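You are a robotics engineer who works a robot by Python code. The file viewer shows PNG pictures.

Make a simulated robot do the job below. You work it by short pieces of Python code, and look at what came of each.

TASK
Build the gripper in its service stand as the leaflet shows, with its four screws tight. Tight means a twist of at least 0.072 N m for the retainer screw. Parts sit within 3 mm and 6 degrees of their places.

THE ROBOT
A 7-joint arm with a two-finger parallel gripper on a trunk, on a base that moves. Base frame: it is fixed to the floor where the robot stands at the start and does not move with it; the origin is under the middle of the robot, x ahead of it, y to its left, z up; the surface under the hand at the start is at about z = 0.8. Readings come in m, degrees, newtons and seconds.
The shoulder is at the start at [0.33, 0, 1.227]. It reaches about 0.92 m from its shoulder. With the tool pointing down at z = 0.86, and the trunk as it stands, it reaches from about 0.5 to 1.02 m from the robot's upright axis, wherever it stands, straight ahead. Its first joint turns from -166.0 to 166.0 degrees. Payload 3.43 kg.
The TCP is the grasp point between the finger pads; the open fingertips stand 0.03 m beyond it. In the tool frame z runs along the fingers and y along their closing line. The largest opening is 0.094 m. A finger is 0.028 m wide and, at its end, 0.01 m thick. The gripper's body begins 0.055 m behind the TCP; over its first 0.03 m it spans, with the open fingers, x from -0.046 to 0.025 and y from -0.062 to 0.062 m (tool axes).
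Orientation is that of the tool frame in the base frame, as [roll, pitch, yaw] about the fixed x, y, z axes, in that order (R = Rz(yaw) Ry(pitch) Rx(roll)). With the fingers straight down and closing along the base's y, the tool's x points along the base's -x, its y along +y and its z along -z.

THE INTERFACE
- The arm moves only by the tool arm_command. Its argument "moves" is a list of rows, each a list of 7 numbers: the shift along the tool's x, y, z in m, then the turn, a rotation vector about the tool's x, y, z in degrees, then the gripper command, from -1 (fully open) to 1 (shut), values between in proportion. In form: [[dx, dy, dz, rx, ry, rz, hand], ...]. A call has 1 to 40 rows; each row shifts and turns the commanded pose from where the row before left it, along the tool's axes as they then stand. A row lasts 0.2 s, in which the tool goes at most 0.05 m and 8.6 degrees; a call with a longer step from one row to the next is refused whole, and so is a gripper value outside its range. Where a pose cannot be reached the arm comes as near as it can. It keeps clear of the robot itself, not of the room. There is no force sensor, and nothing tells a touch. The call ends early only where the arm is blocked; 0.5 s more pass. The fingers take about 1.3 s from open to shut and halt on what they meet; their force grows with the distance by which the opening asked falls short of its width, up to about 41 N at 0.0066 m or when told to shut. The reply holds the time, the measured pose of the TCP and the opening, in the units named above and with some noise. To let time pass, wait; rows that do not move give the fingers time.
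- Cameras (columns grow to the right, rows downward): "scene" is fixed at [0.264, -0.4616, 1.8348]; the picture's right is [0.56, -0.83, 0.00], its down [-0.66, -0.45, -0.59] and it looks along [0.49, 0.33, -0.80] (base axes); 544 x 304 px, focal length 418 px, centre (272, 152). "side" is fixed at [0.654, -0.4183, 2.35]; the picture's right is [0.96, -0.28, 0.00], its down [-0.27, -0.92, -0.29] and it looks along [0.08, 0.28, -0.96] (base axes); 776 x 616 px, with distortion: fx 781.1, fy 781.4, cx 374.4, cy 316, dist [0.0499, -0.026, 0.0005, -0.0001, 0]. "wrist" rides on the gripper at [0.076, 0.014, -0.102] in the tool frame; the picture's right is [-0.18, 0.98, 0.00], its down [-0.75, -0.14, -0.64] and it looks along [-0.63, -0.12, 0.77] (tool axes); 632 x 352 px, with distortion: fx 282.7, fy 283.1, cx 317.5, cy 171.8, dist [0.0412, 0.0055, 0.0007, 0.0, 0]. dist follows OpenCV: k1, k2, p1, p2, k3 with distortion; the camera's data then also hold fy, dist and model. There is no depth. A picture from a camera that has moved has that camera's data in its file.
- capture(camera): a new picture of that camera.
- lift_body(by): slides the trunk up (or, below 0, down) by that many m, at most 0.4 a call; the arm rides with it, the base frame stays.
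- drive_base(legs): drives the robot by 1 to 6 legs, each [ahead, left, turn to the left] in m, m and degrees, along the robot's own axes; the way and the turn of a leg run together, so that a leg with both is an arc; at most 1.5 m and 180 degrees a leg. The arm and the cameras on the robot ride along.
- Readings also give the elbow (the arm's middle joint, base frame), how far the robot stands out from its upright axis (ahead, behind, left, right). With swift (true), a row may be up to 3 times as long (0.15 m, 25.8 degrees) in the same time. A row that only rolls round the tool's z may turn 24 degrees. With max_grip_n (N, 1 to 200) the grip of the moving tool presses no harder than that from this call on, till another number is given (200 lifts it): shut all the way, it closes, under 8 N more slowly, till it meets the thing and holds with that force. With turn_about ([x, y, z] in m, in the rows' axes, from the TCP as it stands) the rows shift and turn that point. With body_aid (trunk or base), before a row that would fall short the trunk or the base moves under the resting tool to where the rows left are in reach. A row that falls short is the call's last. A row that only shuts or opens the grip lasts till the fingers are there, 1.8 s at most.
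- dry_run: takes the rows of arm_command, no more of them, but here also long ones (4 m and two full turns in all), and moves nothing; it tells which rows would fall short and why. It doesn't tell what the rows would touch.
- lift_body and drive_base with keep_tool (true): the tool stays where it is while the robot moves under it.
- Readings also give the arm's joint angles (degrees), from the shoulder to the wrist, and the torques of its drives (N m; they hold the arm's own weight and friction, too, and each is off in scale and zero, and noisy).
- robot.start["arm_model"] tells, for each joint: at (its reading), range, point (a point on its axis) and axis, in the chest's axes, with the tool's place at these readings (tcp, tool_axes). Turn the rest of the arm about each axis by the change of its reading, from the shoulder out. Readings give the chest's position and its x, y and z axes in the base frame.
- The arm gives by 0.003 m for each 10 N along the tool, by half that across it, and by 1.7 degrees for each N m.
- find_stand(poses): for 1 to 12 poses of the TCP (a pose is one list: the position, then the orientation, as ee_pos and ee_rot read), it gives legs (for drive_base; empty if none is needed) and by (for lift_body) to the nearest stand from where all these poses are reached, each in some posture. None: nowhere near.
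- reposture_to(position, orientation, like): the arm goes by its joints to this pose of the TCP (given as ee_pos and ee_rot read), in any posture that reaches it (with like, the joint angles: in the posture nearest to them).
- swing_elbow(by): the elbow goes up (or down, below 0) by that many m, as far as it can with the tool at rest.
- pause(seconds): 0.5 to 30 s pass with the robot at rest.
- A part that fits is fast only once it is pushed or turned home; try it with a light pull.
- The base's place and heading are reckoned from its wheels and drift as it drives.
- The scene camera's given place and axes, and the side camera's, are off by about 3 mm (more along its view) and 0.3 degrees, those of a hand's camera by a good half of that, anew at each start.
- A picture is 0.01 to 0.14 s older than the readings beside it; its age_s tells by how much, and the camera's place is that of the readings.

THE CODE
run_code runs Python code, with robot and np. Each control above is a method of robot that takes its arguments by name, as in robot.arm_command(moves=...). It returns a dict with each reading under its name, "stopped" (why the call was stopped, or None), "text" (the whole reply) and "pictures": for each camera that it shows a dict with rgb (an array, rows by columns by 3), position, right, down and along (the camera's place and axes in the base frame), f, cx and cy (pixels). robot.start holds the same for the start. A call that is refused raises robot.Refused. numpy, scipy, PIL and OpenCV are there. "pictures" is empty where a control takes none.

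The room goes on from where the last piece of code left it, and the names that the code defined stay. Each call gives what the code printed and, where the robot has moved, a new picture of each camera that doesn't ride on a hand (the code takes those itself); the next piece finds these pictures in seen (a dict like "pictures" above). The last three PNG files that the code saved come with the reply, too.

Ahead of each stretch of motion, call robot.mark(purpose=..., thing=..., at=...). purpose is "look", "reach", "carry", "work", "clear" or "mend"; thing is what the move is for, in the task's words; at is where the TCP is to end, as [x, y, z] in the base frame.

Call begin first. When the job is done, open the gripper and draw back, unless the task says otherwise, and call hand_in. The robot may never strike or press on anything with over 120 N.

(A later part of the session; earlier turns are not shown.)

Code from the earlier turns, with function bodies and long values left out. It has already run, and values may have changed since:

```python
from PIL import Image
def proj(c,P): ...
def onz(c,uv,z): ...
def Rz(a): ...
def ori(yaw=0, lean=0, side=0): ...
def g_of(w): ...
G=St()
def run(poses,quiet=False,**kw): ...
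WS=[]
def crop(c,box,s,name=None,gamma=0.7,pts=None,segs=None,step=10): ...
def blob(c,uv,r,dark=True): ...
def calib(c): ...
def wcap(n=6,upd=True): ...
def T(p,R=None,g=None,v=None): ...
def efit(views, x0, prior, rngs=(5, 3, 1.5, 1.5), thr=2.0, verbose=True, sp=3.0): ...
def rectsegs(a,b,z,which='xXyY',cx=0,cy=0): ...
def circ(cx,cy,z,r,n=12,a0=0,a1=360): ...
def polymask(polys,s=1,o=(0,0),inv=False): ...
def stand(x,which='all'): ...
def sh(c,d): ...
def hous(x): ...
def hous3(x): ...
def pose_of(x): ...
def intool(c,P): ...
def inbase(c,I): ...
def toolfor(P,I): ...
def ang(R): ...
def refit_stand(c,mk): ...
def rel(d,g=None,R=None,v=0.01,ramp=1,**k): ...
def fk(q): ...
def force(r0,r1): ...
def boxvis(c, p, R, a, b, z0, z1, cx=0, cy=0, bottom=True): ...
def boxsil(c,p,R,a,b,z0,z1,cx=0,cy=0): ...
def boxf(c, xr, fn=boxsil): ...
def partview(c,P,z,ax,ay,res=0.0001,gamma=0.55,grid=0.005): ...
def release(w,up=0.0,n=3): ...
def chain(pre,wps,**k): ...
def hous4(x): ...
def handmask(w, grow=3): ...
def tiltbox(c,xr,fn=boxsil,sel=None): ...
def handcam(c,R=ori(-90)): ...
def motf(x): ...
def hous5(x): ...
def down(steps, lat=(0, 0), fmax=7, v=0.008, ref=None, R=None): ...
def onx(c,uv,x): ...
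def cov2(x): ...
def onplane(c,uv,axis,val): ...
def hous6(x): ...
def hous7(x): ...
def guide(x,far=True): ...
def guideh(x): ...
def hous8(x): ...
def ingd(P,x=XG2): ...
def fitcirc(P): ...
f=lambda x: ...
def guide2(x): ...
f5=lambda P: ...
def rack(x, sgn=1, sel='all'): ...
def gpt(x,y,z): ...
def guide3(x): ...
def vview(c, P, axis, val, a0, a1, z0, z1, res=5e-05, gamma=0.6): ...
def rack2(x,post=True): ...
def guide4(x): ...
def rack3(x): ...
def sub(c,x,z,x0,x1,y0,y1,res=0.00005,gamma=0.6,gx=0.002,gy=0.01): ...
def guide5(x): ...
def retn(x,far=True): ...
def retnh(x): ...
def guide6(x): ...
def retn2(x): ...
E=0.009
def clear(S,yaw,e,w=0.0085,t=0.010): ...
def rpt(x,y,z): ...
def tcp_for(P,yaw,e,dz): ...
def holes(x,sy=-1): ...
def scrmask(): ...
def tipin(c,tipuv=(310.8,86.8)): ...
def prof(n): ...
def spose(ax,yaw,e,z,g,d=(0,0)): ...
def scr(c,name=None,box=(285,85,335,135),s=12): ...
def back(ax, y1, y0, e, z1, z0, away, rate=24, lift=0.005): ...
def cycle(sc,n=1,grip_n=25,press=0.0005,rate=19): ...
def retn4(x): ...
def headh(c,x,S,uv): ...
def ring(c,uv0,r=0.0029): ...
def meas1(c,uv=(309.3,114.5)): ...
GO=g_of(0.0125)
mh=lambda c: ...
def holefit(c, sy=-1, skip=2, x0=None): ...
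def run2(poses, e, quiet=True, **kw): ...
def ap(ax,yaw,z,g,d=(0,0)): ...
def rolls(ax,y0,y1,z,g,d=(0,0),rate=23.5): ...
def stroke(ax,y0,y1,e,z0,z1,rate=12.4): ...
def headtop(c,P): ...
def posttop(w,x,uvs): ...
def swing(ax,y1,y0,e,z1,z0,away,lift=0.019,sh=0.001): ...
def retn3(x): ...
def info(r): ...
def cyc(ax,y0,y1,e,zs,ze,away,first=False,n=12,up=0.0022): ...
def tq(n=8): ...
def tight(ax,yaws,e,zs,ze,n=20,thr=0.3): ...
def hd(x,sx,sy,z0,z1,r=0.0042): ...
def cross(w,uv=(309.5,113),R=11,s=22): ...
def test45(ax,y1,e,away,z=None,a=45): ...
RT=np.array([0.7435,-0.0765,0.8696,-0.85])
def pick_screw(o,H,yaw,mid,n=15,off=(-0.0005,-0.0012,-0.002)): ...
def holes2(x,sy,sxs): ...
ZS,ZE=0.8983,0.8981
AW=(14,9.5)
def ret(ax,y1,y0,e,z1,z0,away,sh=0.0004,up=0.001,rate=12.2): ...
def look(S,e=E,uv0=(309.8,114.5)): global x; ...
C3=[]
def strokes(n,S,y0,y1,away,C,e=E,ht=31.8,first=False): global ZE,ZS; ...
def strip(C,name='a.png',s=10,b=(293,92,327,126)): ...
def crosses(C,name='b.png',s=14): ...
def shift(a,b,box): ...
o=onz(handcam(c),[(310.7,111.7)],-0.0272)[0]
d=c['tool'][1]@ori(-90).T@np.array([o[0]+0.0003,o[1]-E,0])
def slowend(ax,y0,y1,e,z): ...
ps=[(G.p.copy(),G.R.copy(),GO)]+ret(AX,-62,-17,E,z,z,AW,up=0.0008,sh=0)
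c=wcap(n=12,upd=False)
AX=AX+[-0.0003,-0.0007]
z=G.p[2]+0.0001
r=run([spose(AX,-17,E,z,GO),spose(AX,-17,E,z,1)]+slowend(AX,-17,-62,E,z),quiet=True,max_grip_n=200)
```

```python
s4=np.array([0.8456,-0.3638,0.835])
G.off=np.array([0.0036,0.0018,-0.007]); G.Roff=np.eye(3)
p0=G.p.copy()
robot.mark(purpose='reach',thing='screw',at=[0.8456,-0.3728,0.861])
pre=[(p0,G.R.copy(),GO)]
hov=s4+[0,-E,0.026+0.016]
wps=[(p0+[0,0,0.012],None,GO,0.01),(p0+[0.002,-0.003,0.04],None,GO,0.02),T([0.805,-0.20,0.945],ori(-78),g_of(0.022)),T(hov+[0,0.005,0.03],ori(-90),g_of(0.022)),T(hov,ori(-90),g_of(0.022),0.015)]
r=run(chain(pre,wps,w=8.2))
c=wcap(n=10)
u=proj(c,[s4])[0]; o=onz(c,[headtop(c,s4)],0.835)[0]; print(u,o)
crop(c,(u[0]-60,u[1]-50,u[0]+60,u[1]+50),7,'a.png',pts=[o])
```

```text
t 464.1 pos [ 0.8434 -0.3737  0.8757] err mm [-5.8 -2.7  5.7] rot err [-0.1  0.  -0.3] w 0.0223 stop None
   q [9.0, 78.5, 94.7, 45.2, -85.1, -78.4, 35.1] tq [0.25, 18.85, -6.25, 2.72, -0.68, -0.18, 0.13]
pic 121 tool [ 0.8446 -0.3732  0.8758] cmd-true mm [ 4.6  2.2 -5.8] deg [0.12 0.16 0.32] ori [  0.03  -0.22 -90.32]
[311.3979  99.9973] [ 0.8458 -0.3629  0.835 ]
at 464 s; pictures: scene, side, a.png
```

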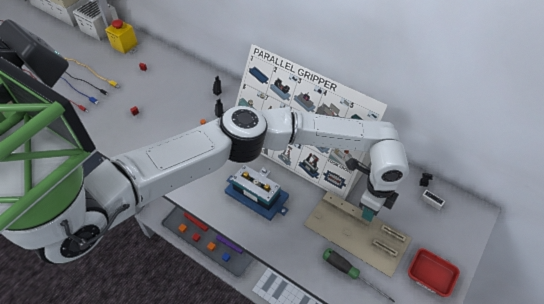

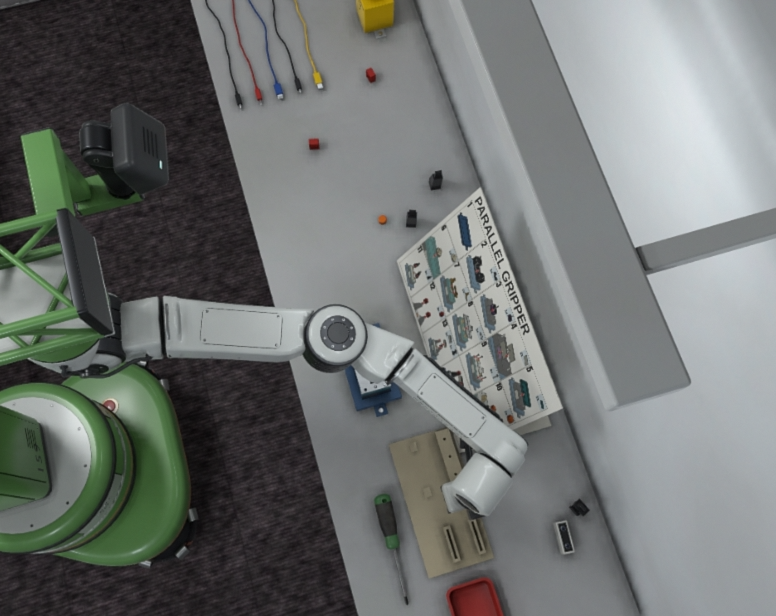

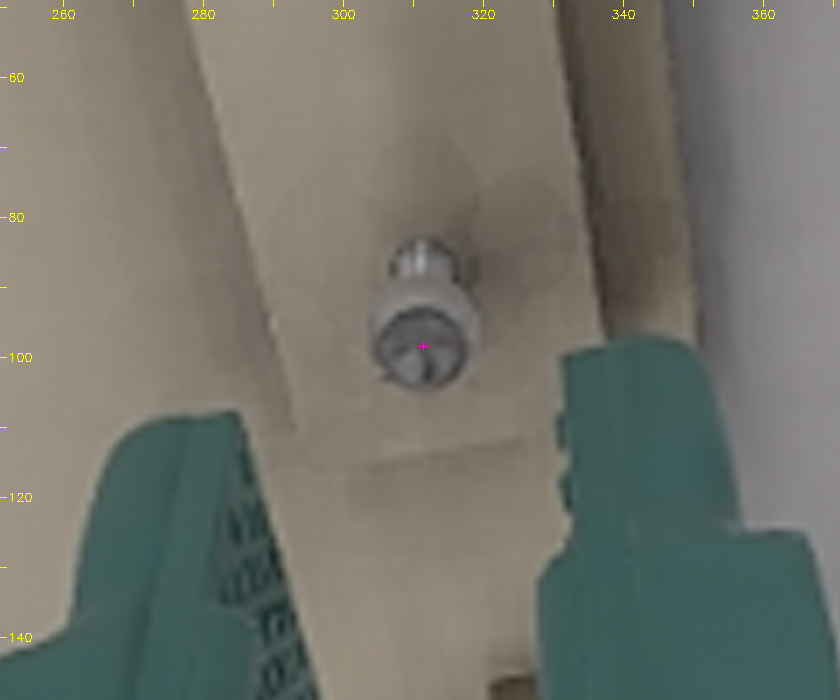

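```python
print(G.log[94][3]['joint angles'],G.log[93][3]['joint angles'])
RT=np.array([0.7433,-0.0762,0.8696,-0.75]); H4=rpt(-0.02,-0.056,0)
c=pick_screw(o,H4,-68,lambda:[T([0.785,-0.25,0.95],ori(-79),1)],n=25,off=(0.0036,0.0016,-0.0055))
x=RT.copy()
crop(c,(260,40,420,150),6,'a.png',gamma=0.6)
```

```text
[-33.4, 81.3, 100.2, 99.0, -79.6, -81.3, 67.1] [-36.6, 65.4, 84.6, 98.5, -66.4, -98.4, -125.2]
t 466.4 pos [ 0.8458 -0.373   0.8618] err mm [-4.6 -3.3  6.6] rot err [-0.32 -0.06 -0.12] w 0.0076 stop None
   q [9.5, 77.1, 94.5, 43.4, -84.4, -77.6, 35.7] tq [1.54, 19.27, -5.74, 2.44, -0.78, -0.2, 0.14]
t 469.7 pos [ 0.7238 -0.1405  0.9309] err mm [-5.7 -1.8  6.8] rot err [ 0.19  0.07 -0.4 ] w 0.0076 stop None
   q [-34.5, 83.8, 98.8, 106.3, -81.5, -83.6, -4.4] tq [0.85, 13.93, -8.11, 2.18, -0.83, -0.15, 0.28]
pic 122 tool [ 0.7246 -0.1401  0.9308] cmd-true mm [ 4.9  1.4 -6.7] deg [-0.15  0.07  0.4 ] ori [  0.18   0.03 -68.4 ]
at 470 s; pictures: scene, side, a.png
```

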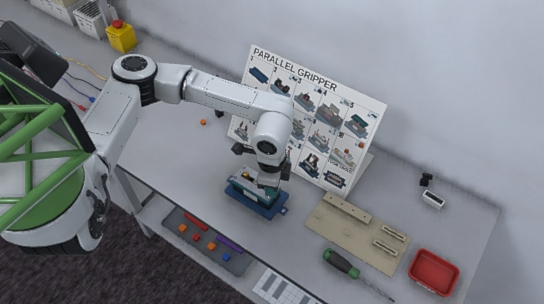

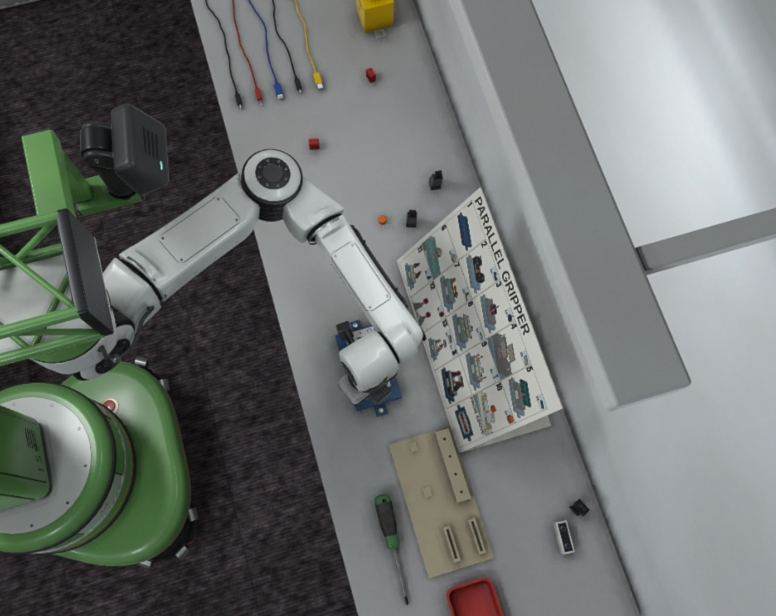

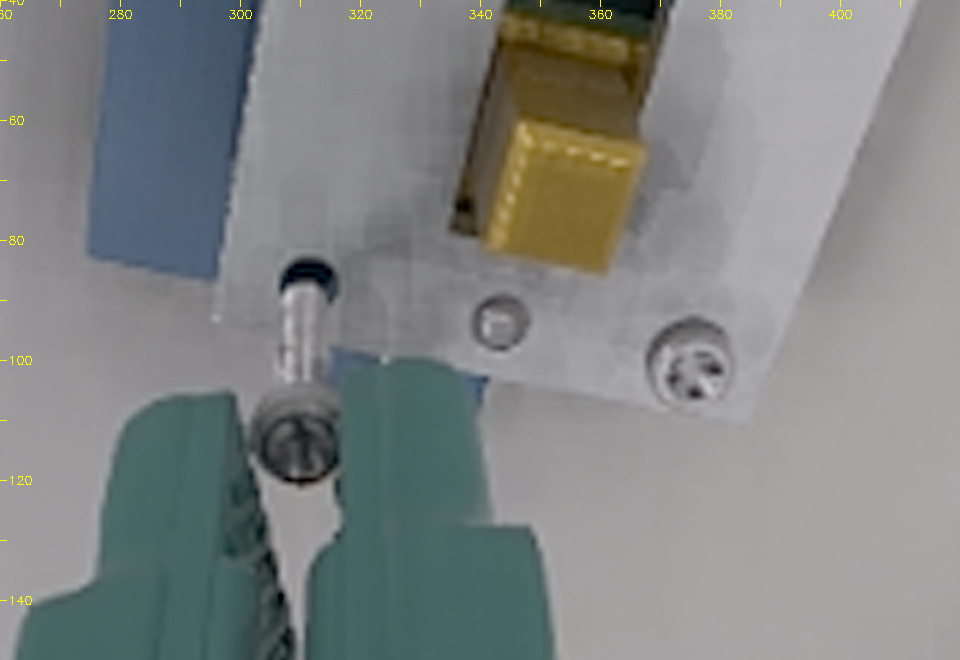

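```python
mk=polymask([[(304,86),(317,86),(317,106),(303,106)]],inv=True)*handmask(c['width'],1)
x=efit([(c,lambda x:np.concatenate([holes2(x,-1,(-1,0)),retn3(x)]),mk)],RT,[.002,.002,.0007,.5],rngs=(3,1.5,1.2),sp=1.5)
h=handcam(c); uvh=blob(c,(309.9,114.7),8.5); print('head',uvh,onz(h,[uvh],-0.026),onz(h,[uvh],-0.027))
for zz in(-0.0555,-0.0565): 
    t=onz(h,[(310.8,87.3)],zz)[0]+[0,-0.0022,0]; print(zz,t,ingd(c['tool'][0]+c['tool'][1]@ori(-90).T@t,x)*1000)
print('screw 1',headh(c,x,(0.02,-0.056),(375.7,102.7)), posttop(c,x,[(346,60.5),(368,64.5),(361.5,85.5),(340.5,82)]))
Image.fromarray(np.hstack([crop(c,(290,70,335,130),13,gamma=0.6,segs=holes2(x,-1,(-1,0))),crop(WS[101],(290,70,335,130),13,gamma=0.6)])).save('a.png')
crop(c,(355,82,395,122),16,'b.png',gamma=0.9,segs=np.concatenate([hd(x,1,-1,0,0.004),retn3(x)]))
```

```text
fit [ 0.7424 -0.0769  0.8698 -0.5578] 
  sd [0.0001 0.0001 0.0001 0.0733] n [224] med [0.13]
head [309.845  114.6371] [[ 0.0001  0.0087 -0.026 ]] [[-0.      0.0082 -0.027 ]]
-0.0555 [ 0.0004  0.0082 -0.0555] [-19.7961 -55.4533   5.4731]
-0.0565 [ 0.0003  0.0078 -0.0565] [-19.7329 -55.8797   4.4721]
screw 1 [ 20.3358 -55.7558   3.8472] [[ -6.  -31.8]
 [  5.8 -31.5]
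 [  5.9 -43. ]
 [ -5.9 -43.4]]
at 470 s; pictures: a.png, b.png
```

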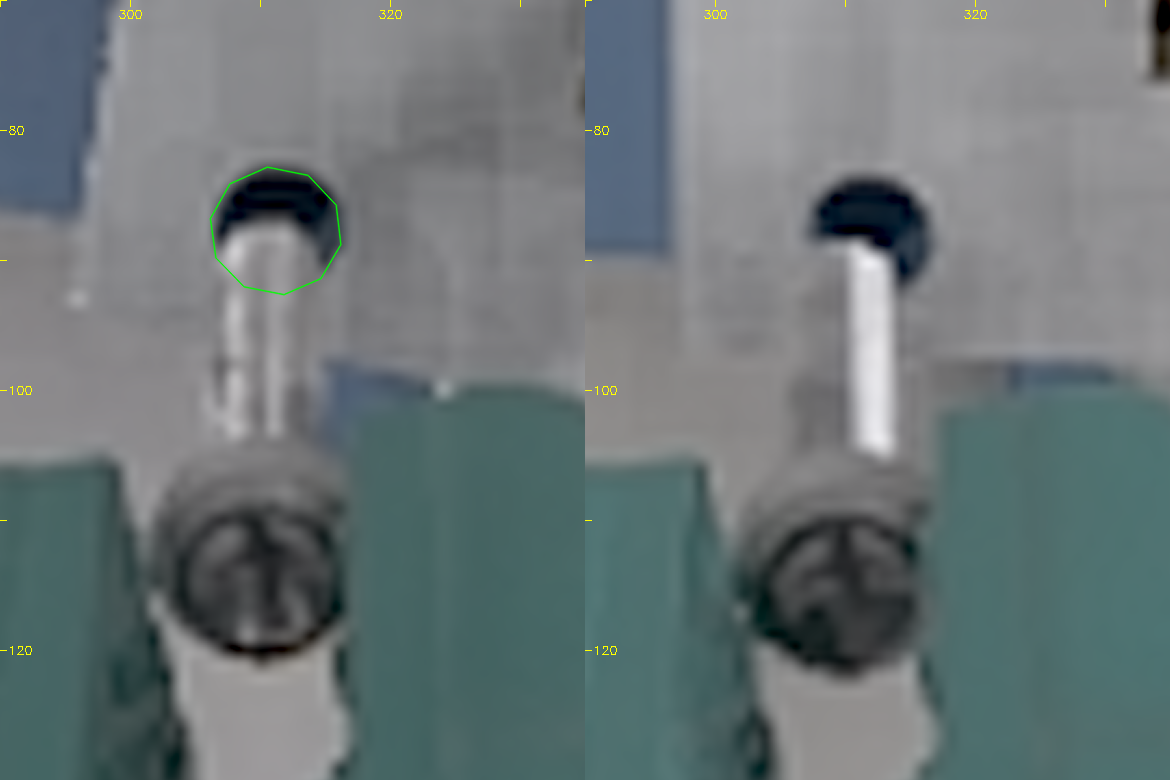

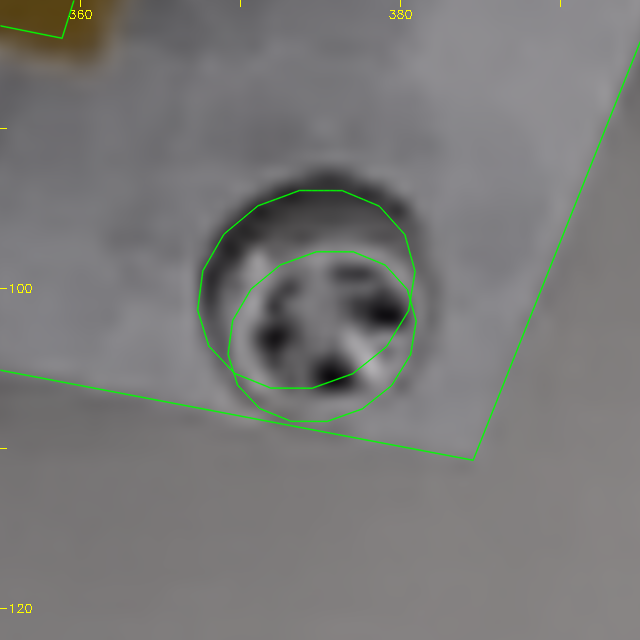

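```python
rA=G.last
F=down([0.009,0.0175],lat=(0.0001,-0.0002),fmax=4,v=0.007)
c=look(None,e=0.0082)
crop(c,(260,80,400,155),7,'a.png',gamma=0.6)
```

```text
down 9.0 mm  F [-0.1  0.4 -1.4] lag mm [ 1.2 -0.2  0.1] w 0.0076 None
down 26.5 mm  F [1.7 2.  2. ] lag mm [0.6 0.2 0.5] w 0.0076 None
pic 123 tool [ 0.7258 -0.1401  0.9052] cmd-true mm [ 3.8  1.2 -7.6] deg [-0.29  0.24  0.37] ori [  0.4   -0.04 -68.37]
   ret [ 0.743  -0.0784  0.8695 -0.5295] axis [-19.7 -54.2  35.7]
at 472 s; pictures: scene, side, a.png
```

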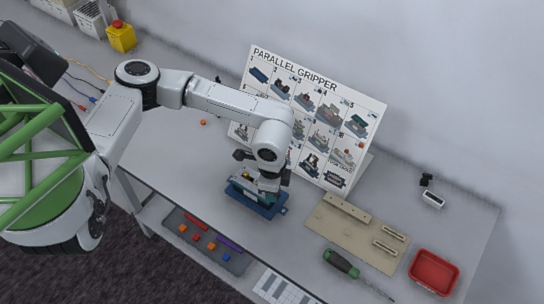

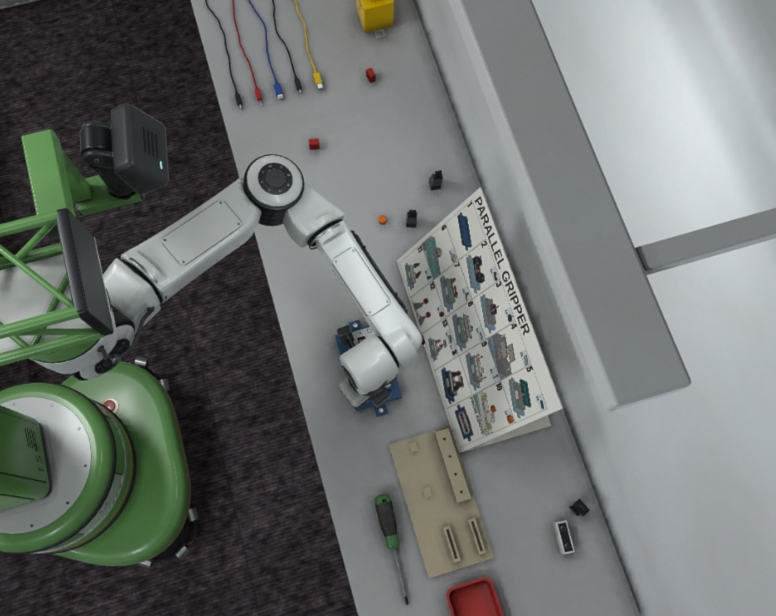

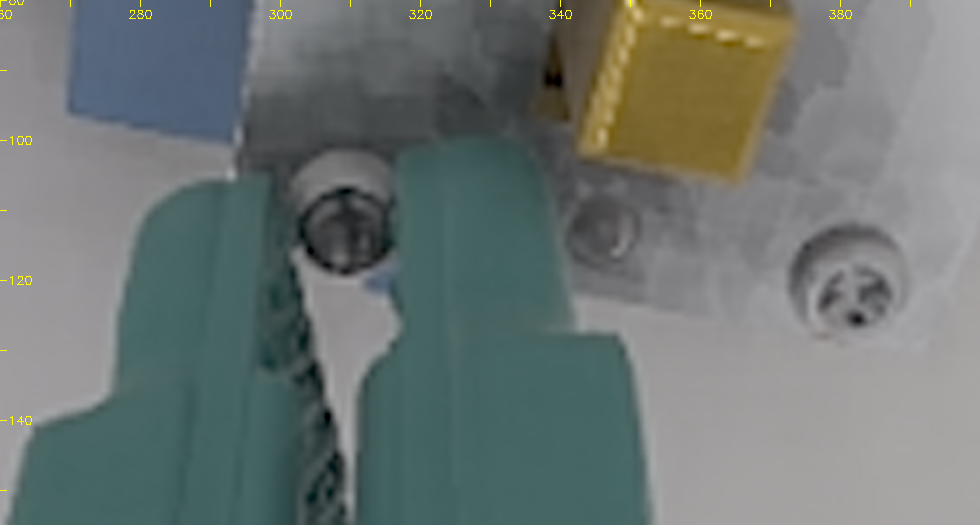

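```python
P=[onz(c,[(346.2,112.6)],0.8696+0.001)[0],onz(c,[(382.3,122.2)],0.8696+0.0039)[0]]
print([ingd(p,x)*1000 for p in P])
w=WS[122]; x122=np.array([0.7424,-0.0769,0.8698,-0.5578]); print(ingd(onz(w,[(343.4,93.8)],0.8698+0.001)[0],x122)*1000)
xx=x.copy(); xx[:3]+=Rz(x[3])@[0,np.mean([ingd(p,x)[1] for p in P])+0.056,0]; print(xx)
print('head',headh(c,xx,(-0.02,-0.056),(309.3,113.0)),'axis',ingd(c['tool'][0]+c['tool'][1][:,0]*E,xx)*1000)
Image.fromarray(np.hstack([crop(w,(285,90,335,135),12,gamma=0.6) for w in(WS[122],c)])).save('a.png')
```

```text
[array([  0.1602, -53.0461,   1.0707]), array([ 20.2803, -53.295 ,   3.9707])]
[ -0.078  -55.3311   1.    ]
[ 0.743  -0.0756  0.8695 -0.5295]
head [-20.0218 -56.0033   8.8677] axis [-19.9872 -56.2898  35.7489]
at 472 s; pictures: a.png
```

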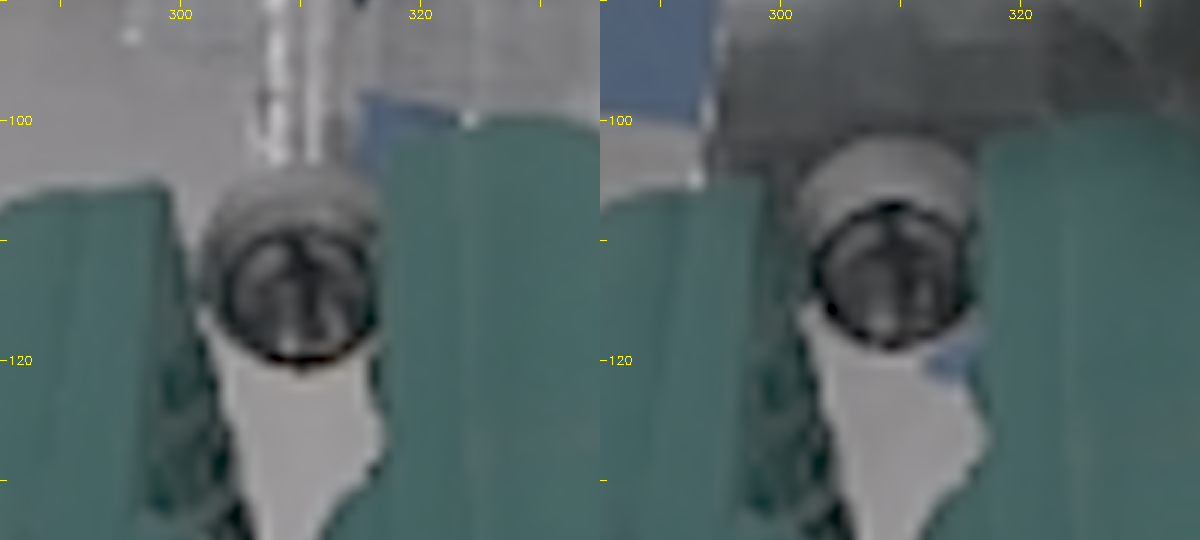

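```python
def retn4(x): return np.concatenate([retn3(x),holes2(x,-1,(0,)),holes2(x,1,(0,))])
def look(S,e=E):
    global x
    c=wcap(n=12,upd=False)
    x=efit([(c,retn4,handmask(c['width'],1))],[0.7435,-0.0763,0.8696,-0.5],[.0015,.0015,.0005,.6],rngs=(3,2,1.5),sp=2,verbose=False)
    print('   ret',np.round(x,4),'axis',np.round(ingd(c['tool'][0]+c['tool'][1][:,0]*e,x)*1000,1)); c['x']=x.copy(); return c
AX=(G.p+G.R[:,0]*E)[:2]; z=G.p[2]-0.0008; AW=(-14,-9.5)
robot.mark(purpose='work',thing='screw',at=[0.717,-0.125,0.903])
r=run([spose(AX,-68,E,z,1)]+stroke(AX,-68,-228,E,z,z-0.0004,rate=12.3),quiet=True); info(r); print(r['joint angles'])
C4=[look(None)]; crop(C4[0],(230,70,390,170),6,'a.png',gamma=0.6,segs=retn4(x))
```

```text
t 475.2 w 0.0076 q7 tq 0.16 yaw lag -0.4 h 34.0 err [-4.2 -0.7  7.2] tq [1.51, 12.47, -6.07, 2.01, -0.76, -0.03] elbow 1.2184 chest 1.2239 None
[-34.5, 90.5, 109.0, 107.6, -84.6, -71.9, 154.5]
pic 124 tool [ 0.7162 -0.1246  0.9041] cmd-true mm [ 4.1  0.8 -7.7] deg [ 0.02 -0.14  0.44] ori [  0.15   0.1  131.56]
   ret [ 0.7422 -0.0753  0.8689 -0.3103] axis [-19.7 -56.1  35.1]
at 475 s; pictures: scene, side, a.png
```

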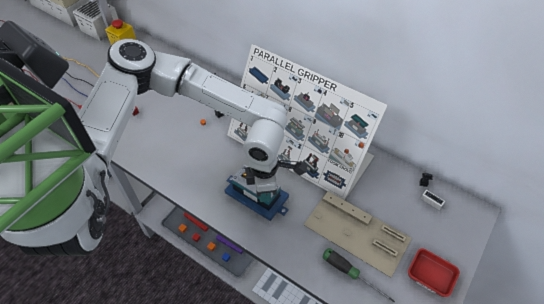

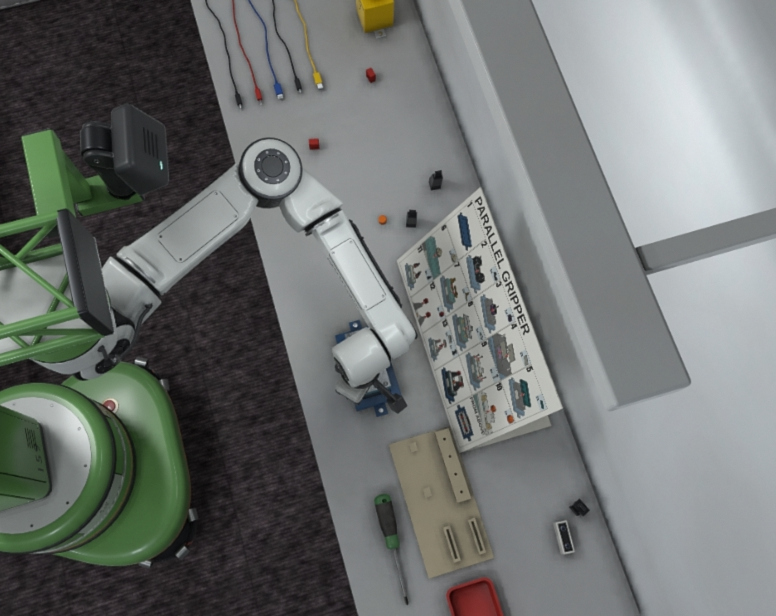

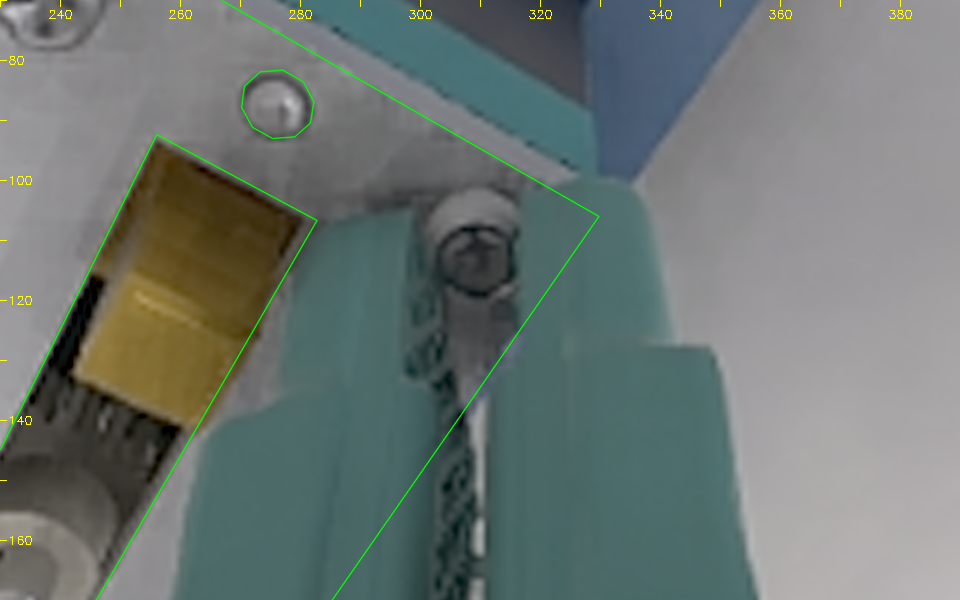

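```python
def strokes(n,S,y0,y1,away,C,e=E,ht=31.8,first=False,adapt=True):
    global ZS,ZE,AX
    nom=(np.array([0.7434,-0.0761,0])+Rz(-0.5)@[S[0],S[1],0])[:2]
    for i in range(n):
        if C and (adapt or i):
            w=C[-1]; h=0.5*(ingd(w['tool'][0],w['x'])[2]+w['tool'][0][2]-RT[2])*1000; dz=np.clip((ht-h)*0.7,-1.2,1.2)/1000; ZS+=dz; ZE+=dz
            a=(w['tool'][0]+w['tool'][1][:,0]*e)[:2]; AX=AX+np.clip(0.5*(nom-a),-0.0006,0.0006)
        r=cyc(AX,y0,y1,e,ZS,ZE,away,first=(first and i==0),n=200,up=0.001); C.append(look(S,e))
        if r['width']<0.0062 or r['joint torques'][6]>0.5 or r['stopped']: print('check'); break
def ret(ax,y1,y0,e,z1,z0,away,sh=0.0003,up=0.001,rate=12.2):
    away=np.array(away,float)/np.linalg.norm(away)
    n=int(np.ceil(abs(y1-y0)/rate+0.8)); w=np.ones(n); w[0]=w[-1]=0.6; S=np.cumsum(w)/w.sum(); ps=[]
    for i,s in enumerate(S):
        ps.append(spose(ax,y1+(y0-y1)*s,e,z0+(up if i<n-1 else 0),GO,away*sh))
    return ps
ZS,ZE=0.8945,0.8941; AX=AX+[0.0003,-0.0004]
strokes(5,(-0.02,-0.056),-68,-228,AW,C4,ht=31.6,adapt=False); strip(C4[-6:],s=8)
```

```text
t 483.8 w 0.0078 q7 tq 0.14 yaw lag -0.1 h 31.1 err [-4.3 -1.9  6.6] tq [1.14, 14.2, -9.81, 2.18, -1.19, -0.03] elbow 1.2105 chest 1.2206 None
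pic 125 tool [ 0.7165 -0.1255  0.9015] cmd-true mm [ 4.1  1.3 -7.4] deg [-0.18 -0.29  0.08] ori [  0.43  -0.06 131.92]
   ret [ 0.7428 -0.0765  0.8701 -0.0488] axis [-20.2 -55.7  31.3]
t 491.7 w 0.0078 q7 tq 0.04 yaw lag -0.4 h 31.4 err [-4.8 -2.8  6.9] tq [0.57, 14.35, -8.71, 2.27, -0.9, -0.15] elbow 1.2106 chest 1.2321 None
pic 126 tool [ 0.7164 -0.1265  0.9017] cmd-true mm [ 4.4  2.4 -7.6] deg [ 0.11 -0.12  0.44] ori [  0.09   0.19 131.56]
   ret [ 0.7421 -0.0768  0.8689 -0.3109] axis [-19.5 -56.6  32.9]
t 499.6 w 0.0077 q7 tq 0.15 yaw lag -0.4 h 32.6 err [-3.6 -2.2  8.7] tq [0.14, 14.03, -7.48, 3.62, -1.18, -0.63] elbow 1.2083 chest 1.2337 None
pic 127 tool [ 0.7178 -0.1251  0.9018] cmd-true mm [ 3.3  1.6 -8.3] deg [0.36 0.08 0.42] ori [ -0.28   0.37 131.58]
   ret [ 0.7428 -0.0771  0.8693 -0.1912] axis [-18.9 -54.8  32.6]
t 507.0 w 0.0075 q7 tq 0.08 yaw lag -0.5 h 32.3 err [-3.9 -2.3  9. ] tq [2.14, 14.0, -8.32, 3.43, -1.25, 0.14] elbow 1.2087 chest 1.2336 None
pic 128 tool [ 0.7167 -0.1255  0.9021] cmd-true mm [ 4.   1.9 -9.2] deg [ 0.2  -0.23  0.48] ori [  0.17   0.34 131.52]
   ret [ 0.7428 -0.0764  0.869  -0.1736] axis [-20.  -55.9  33.1]
t 514.3 w 0.008 q7 tq 0.09 yaw lag -0.6 h 31.5 err [-4.8 -1.   9. ] tq [1.06, 14.06, -8.11, 2.41, -0.93, -0.57] elbow 1.2129 chest 1.2287 None
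pic 129 tool [ 0.7162 -0.1243  0.9014] cmd-true mm [ 4.6  0.9 -9.3] deg [ 0.12 -0.16  0.6 ] ori [  0.13   0.22 131.4 ]
   ret [ 0.7423 -0.0775  0.8692 -0.1605] axis [-20.  -53.5  32.2]
at 514 s; pictures: scene, side, a.png
```

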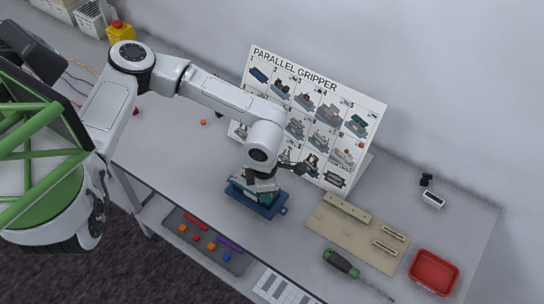

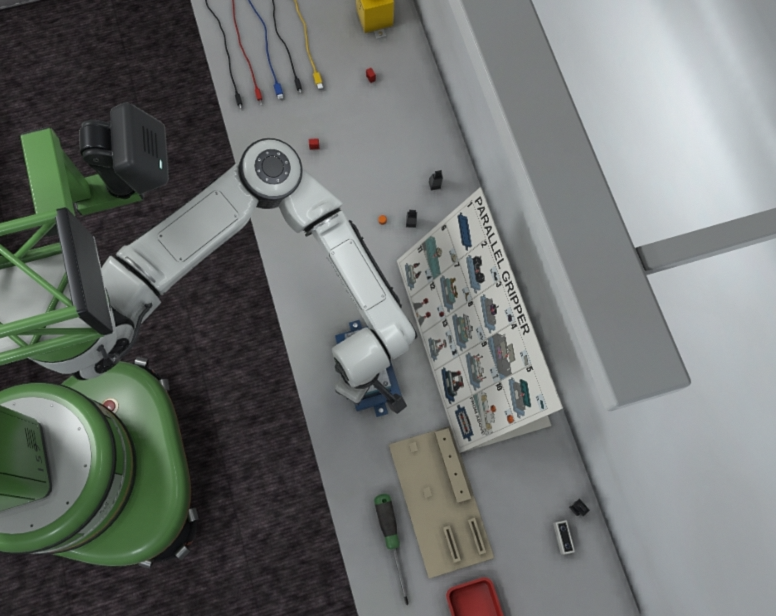

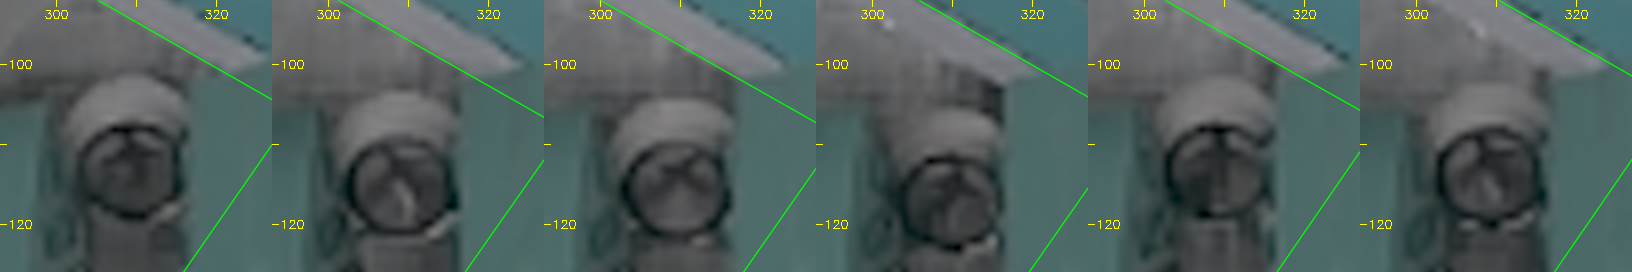

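```python
strokes(6,(-0.02,-0.056),-68,-228,AW,C4,ht=30.8); strip(C4[-6:],s=8); crosses(C4[-6:],s=12)
```

```text
t 521.9 w 0.0072 q7 tq 0.04 yaw lag -0.2 h 31.2 err [-4.2 -1.2  9.6] tq [1.29, 13.09, -7.63, 1.9, -0.78, -0.02] elbow 1.2132 chest 1.2315 None
pic 130 tool [ 0.7166 -0.1254  0.9008] cmd-true mm [ 4.5  1.5 -9.6] deg [0.05 0.02 0.22] ori [ -0.05   0.04 131.78]
   ret [ 0.7431 -0.0764  0.8684 -0.199 ] axis [-20.3 -55.8  32.4]
t 529.9 w 0.0078 q7 tq 0.1 yaw lag -0.4 h 30.2 err [-4.9 -2.7  9.3] tq [0.49, 14.12, -8.84, 1.91, -0.87, -0.24] elbow 1.2125 chest 1.2284 None
pic 131 tool [ 0.7168 -0.1256  0.9003] cmd-true mm [ 4.5  1.8 -9.8] deg [ 0.14 -0.13  0.48] ori [  0.07   0.23 131.52]
   ret [ 0.7424 -0.0758  0.8691  0.1029] axis [-19.7 -56.5  31.2]
t 537.5 w 0.0074 q7 tq 0.17 yaw lag 0.0 h 31.4 err [-4.5 -3.3 10.6] tq [1.47, 13.75, -7.95, 3.14, -0.88, -0.06] elbow 1.2129 chest 1.2356 None
pic 132 tool [ 0.7169 -0.1256  0.9012] cmd-true mm [  4.5   2.1 -10.8] deg [0.2  0.08 0.04] ori [ -0.2    0.19 131.96]
   ret [ 0.7425 -0.0757  0.8695 -0.4435] axis [-19.2 -56.8  31.8]
t 545.1 w 0.0075 q7 tq 0.2 yaw lag -0.1 h 31.7 err [-4.7 -0.9 11.5] tq [1.21, 13.51, -7.35, 1.95, -0.8, 0.04] elbow 1.2078 chest 1.2289 None
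pic 133 tool [ 0.7166 -0.1247  0.9014] cmd-true mm [  4.8   1.4 -11.6] deg [ 0.21 -0.03  0.13] ori [ -0.08   0.25 131.87]
   ret [ 0.7428 -0.0757  0.87   -0.0952] axis [-20.1 -55.7  31.4]
t 552.5 w 0.0072 q7 tq 0.09 yaw lag -0.2 h 30.6 err [-5.7 -2.3 11. ] tq [-0.27, 14.75, -8.27, 1.94, -0.78, -0.46] elbow 1.2082 chest 1.226 None
pic 134 tool [ 0.7157 -0.1256  0.9007] cmd-true mm [  5.9   2.  -11.5] deg [ 0.3  -0.19  0.22] ori [  0.06   0.44 131.78]
   ret [ 0.7416 -0.0762  0.8696 -0.3367] axis [-19.6 -56.2  31.2]
t 559.9 w 0.0073 q7 tq 0.2 yaw lag -0.2 h 30.6 err [-5.8 -2.2 11.2] tq [0.88, 13.92, -8.82, 1.85, -0.64, -0.28] elbow 1.2082 chest 1.2161 None
pic 135 tool [ 0.717  -0.125   0.9002] cmd-true mm [  5.2   1.5 -11.2] deg [ 0.31 -0.24  0.24] ori [  0.12   0.47 131.76]
   ret [ 0.7432 -0.0757  0.8688 -0.6909] axis [-19.6 -56.2  31.4]
at 560 s; pictures: scene, side, a.png, b.png
```

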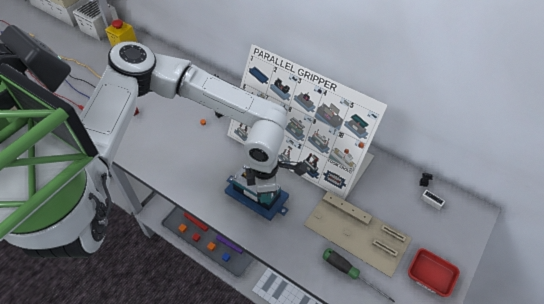

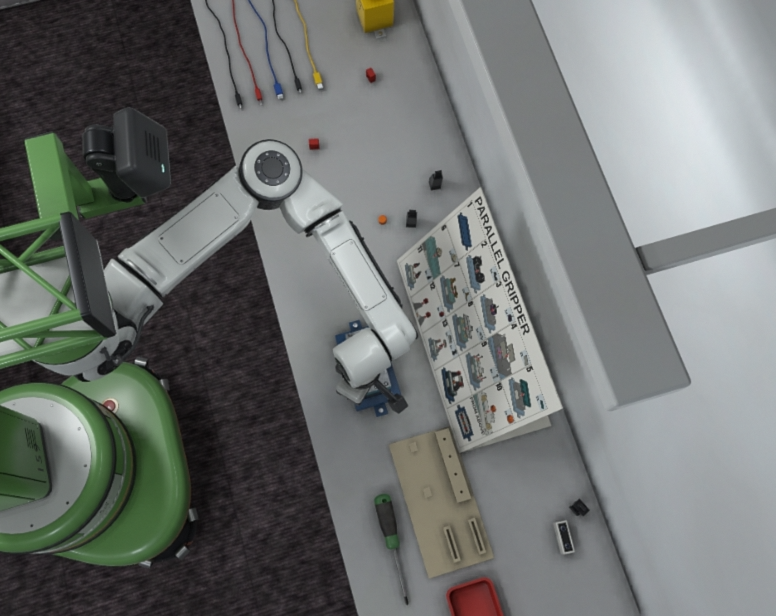

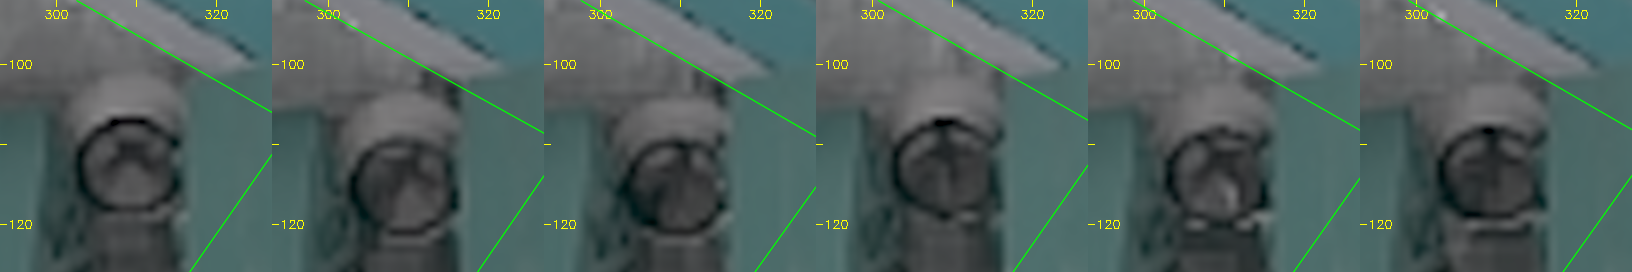

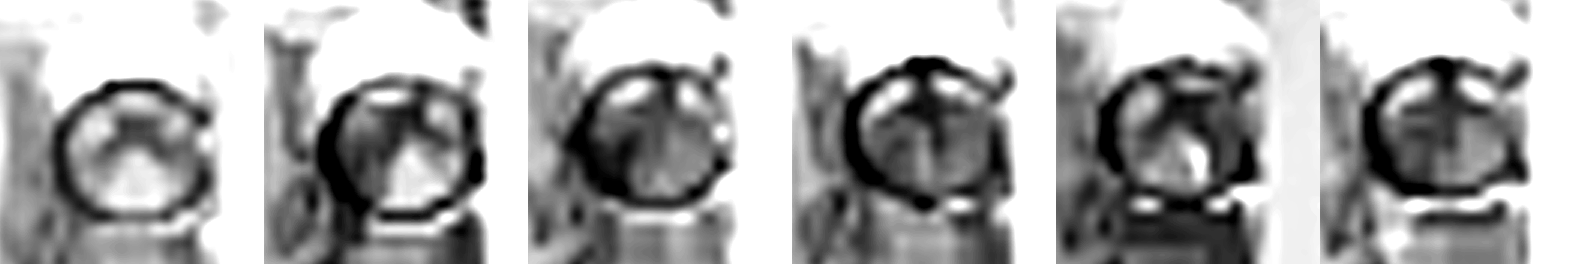

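```python
z=G.p[2]-0.0003
ps=[(G.p.copy(),G.R.copy(),GO)]+ret(AX,-228,-183,E,z,z,AW,up=0.0005,sh=0)
ps+=[(ps[-1][0].copy(),ps[-1][1].copy(),1)]+stroke(AX,-183,-228,E,z,z)
r=run(ps,quiet=True,max_grip_n=200); info(r)
C4.append(look(None)); strip(C4[-4:],s=12); crosses(C4[-4:],s=18)
```

```text
t 563.9 w 0.0073 q7 tq 0.12 yaw lag -0.2 h 30.7 err [-4.4 -3.9 11.6] tq [0.97, 14.85, -8.86, 1.32, -0.46, -0.3] elbow 1.2074 chest 1.2054 None
pic 136 tool [ 0.7175 -0.126   0.9005] cmd-true mm [  4.7   2.6 -11.8] deg [-0.03 -0.08  0.31] ori [  0.11   0.   131.69]
   ret [ 0.7432 -0.076   0.8695 -0.877 ] axis [-18.9 -57.   31. ]
at 564 s; pictures: scene, side, a.png, b.png
```

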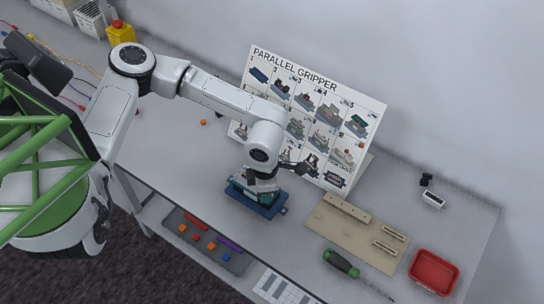

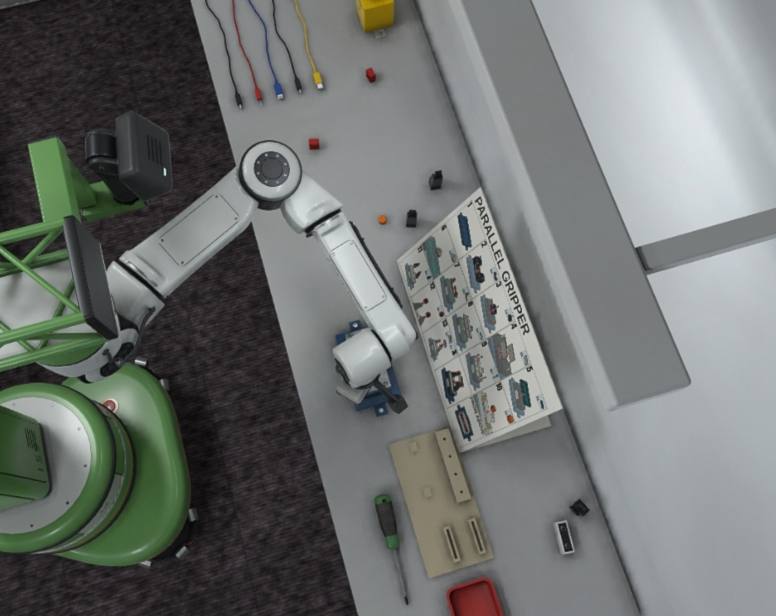

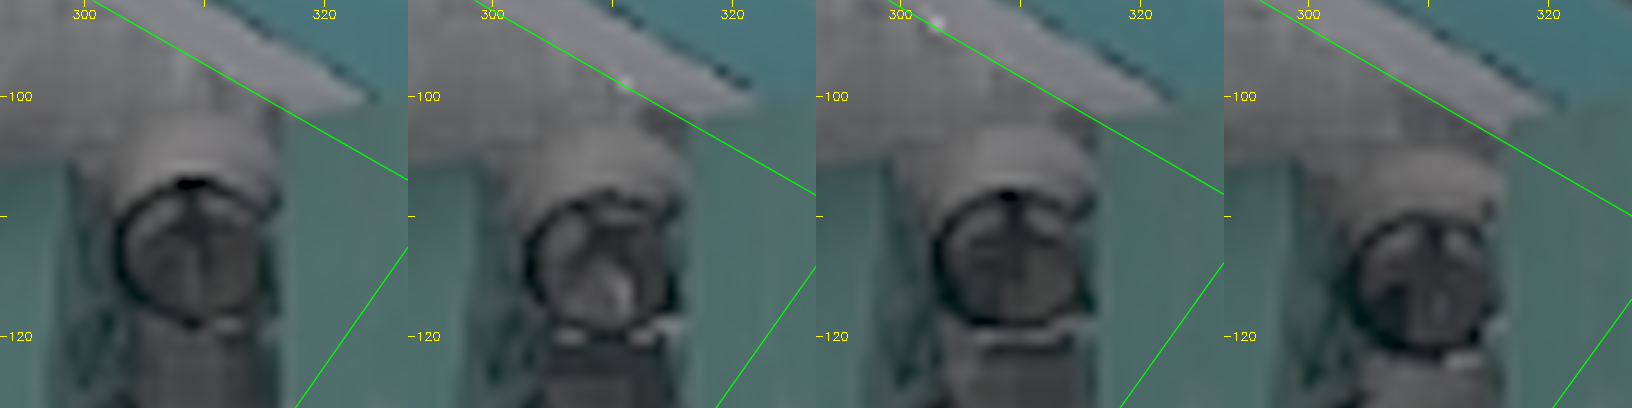

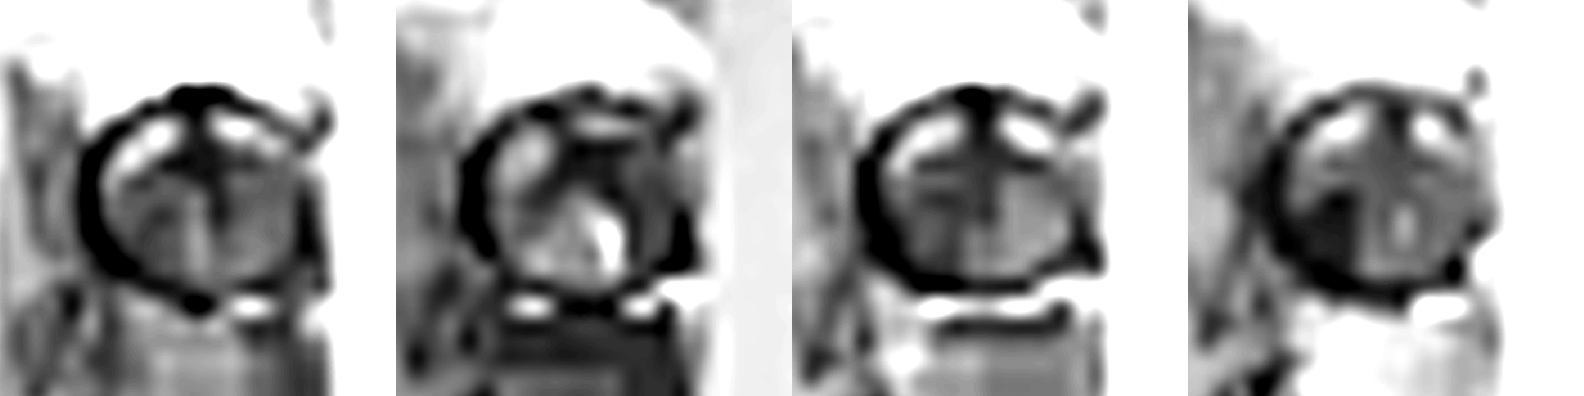

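```python
def hop(ax1,y1,ax2,y2,e,z1,z2,lift=0.021,hov=0.007):
    a=spose(ax1,y1,e,z1+lift,GO)[0]; b=spose(ax2,y2,e,z2+lift,GO)[0]; sg=np.sign(y2-y1)
    ps=[(G.p.copy(),G.R.copy(),GO),spose(ax1,y1,e,z1+0.006,GO),(a-[0,0,0.003],G.Roff@ori(y1+sg*5),GO)]
    a2=a-[0,0,0.003]; ya,yb=y1+sg*5,y2-sg*8
    n=int(max(np.ceil(abs(yb-ya)/20),np.ceil(np.linalg.norm(b-a2)/0.00195)))
    ps+=[(a2+(b-a2)*s,G.Roff@ori(ya+(yb-ya)*s),GO) for s in np.arange(1,n+1)/n]
    ps+=[spose(ax2,y2,e,z2+lift-0.004,GO),spose(ax2,y2,e,z2+hov+0.003,GO),spose(ax2,y2,e,z2+hov,GO)]
    return ps
AX1=AX+(Rz(-0.8)@[0.04,0,0])[:2]+[-0.0005,0.0005]; z=G.p[2]
robot.mark(purpose='mend',thing='screw',at=[0.771,-0.130,0.9005])
ps=hop(AX,-228,AX1,15,E,z,z); print(len(ps))
r=run(ps,quiet=True); info(r); AX=AX1
c=look(None); C1=[c]
crop(c,(230,60,390,160),6,'a.png',gamma=0.6,segs=np.concatenate([hd(x,1,-1,0,0.004),retn4(x)]))
```

```text
34
t 571.4 w 0.0124 q7 tq 0.18 yaw lag -0.4 h 38.2 err [-5.2 -1.9 12.1] tq [0.76, 14.37, -8.4, 1.49, -0.83, -0.1] elbow 1.194 chest 1.1986 None
pic 137 tool [ 0.7712 -0.1292  0.9076] cmd-true mm [  5.2   1.3 -11.9] deg [-0.07  0.08  0.43] ori [ 0.06 -0.09 14.57]
   ret [ 0.7429 -0.0755  0.8697 -0.7288] axis [ 20.3 -55.7  37.8]
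at 571 s; pictures: scene, side, a.png
```

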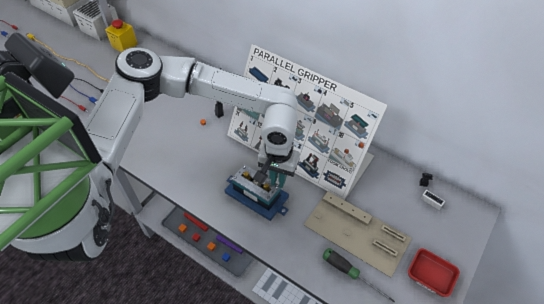

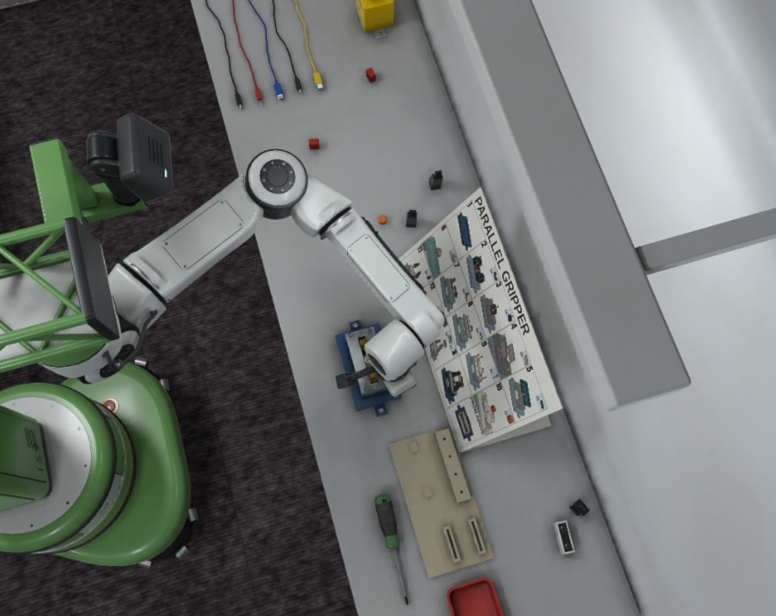

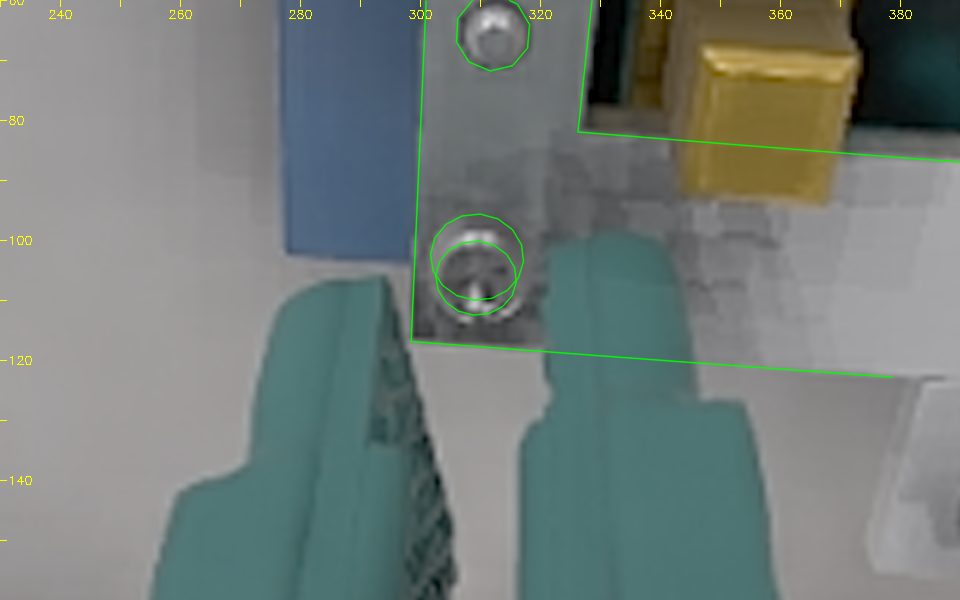

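```python
AX=AX+[-0.0001,-0.0003]; z=G.p[2]-0.0072; AW=(14,-9.5)
ps=[spose(AX,15,E,z+0.003,GO),spose(AX,15,E,z,GO),spose(AX,15,E,z,1)]+stroke(AX,15,-112,E,z,z-0.0003,rate=12.3)
r=run(ps,quiet=True,max_grip_n=200); info(r)
C1.append(look(None)); strip(C1[-4:],s=14); crosses(C1[-4:],s=18)
```

```text
t 575.3 w 0.0074 q7 tq 0.09 yaw lag -0.3 h 30.4 err [-4.2 -3.5 11.8] tq [2.33, 14.76, -10.6, 1.03, -0.96, -0.04] elbow 1.1927 chest 1.1962 None
pic 138 tool [ 0.7601 -0.1413  0.9004] cmd-true mm [  4.1   2.5 -12.2] deg [0.07 0.04 0.34] ori [  -0.01   -0.1  -112.34]
   ret [ 0.7436 -0.0769  0.8696 -0.3571] axis [ 20.3 -56.   30.8]
at 575 s; pictures: scene, side, a.png, b.png
```

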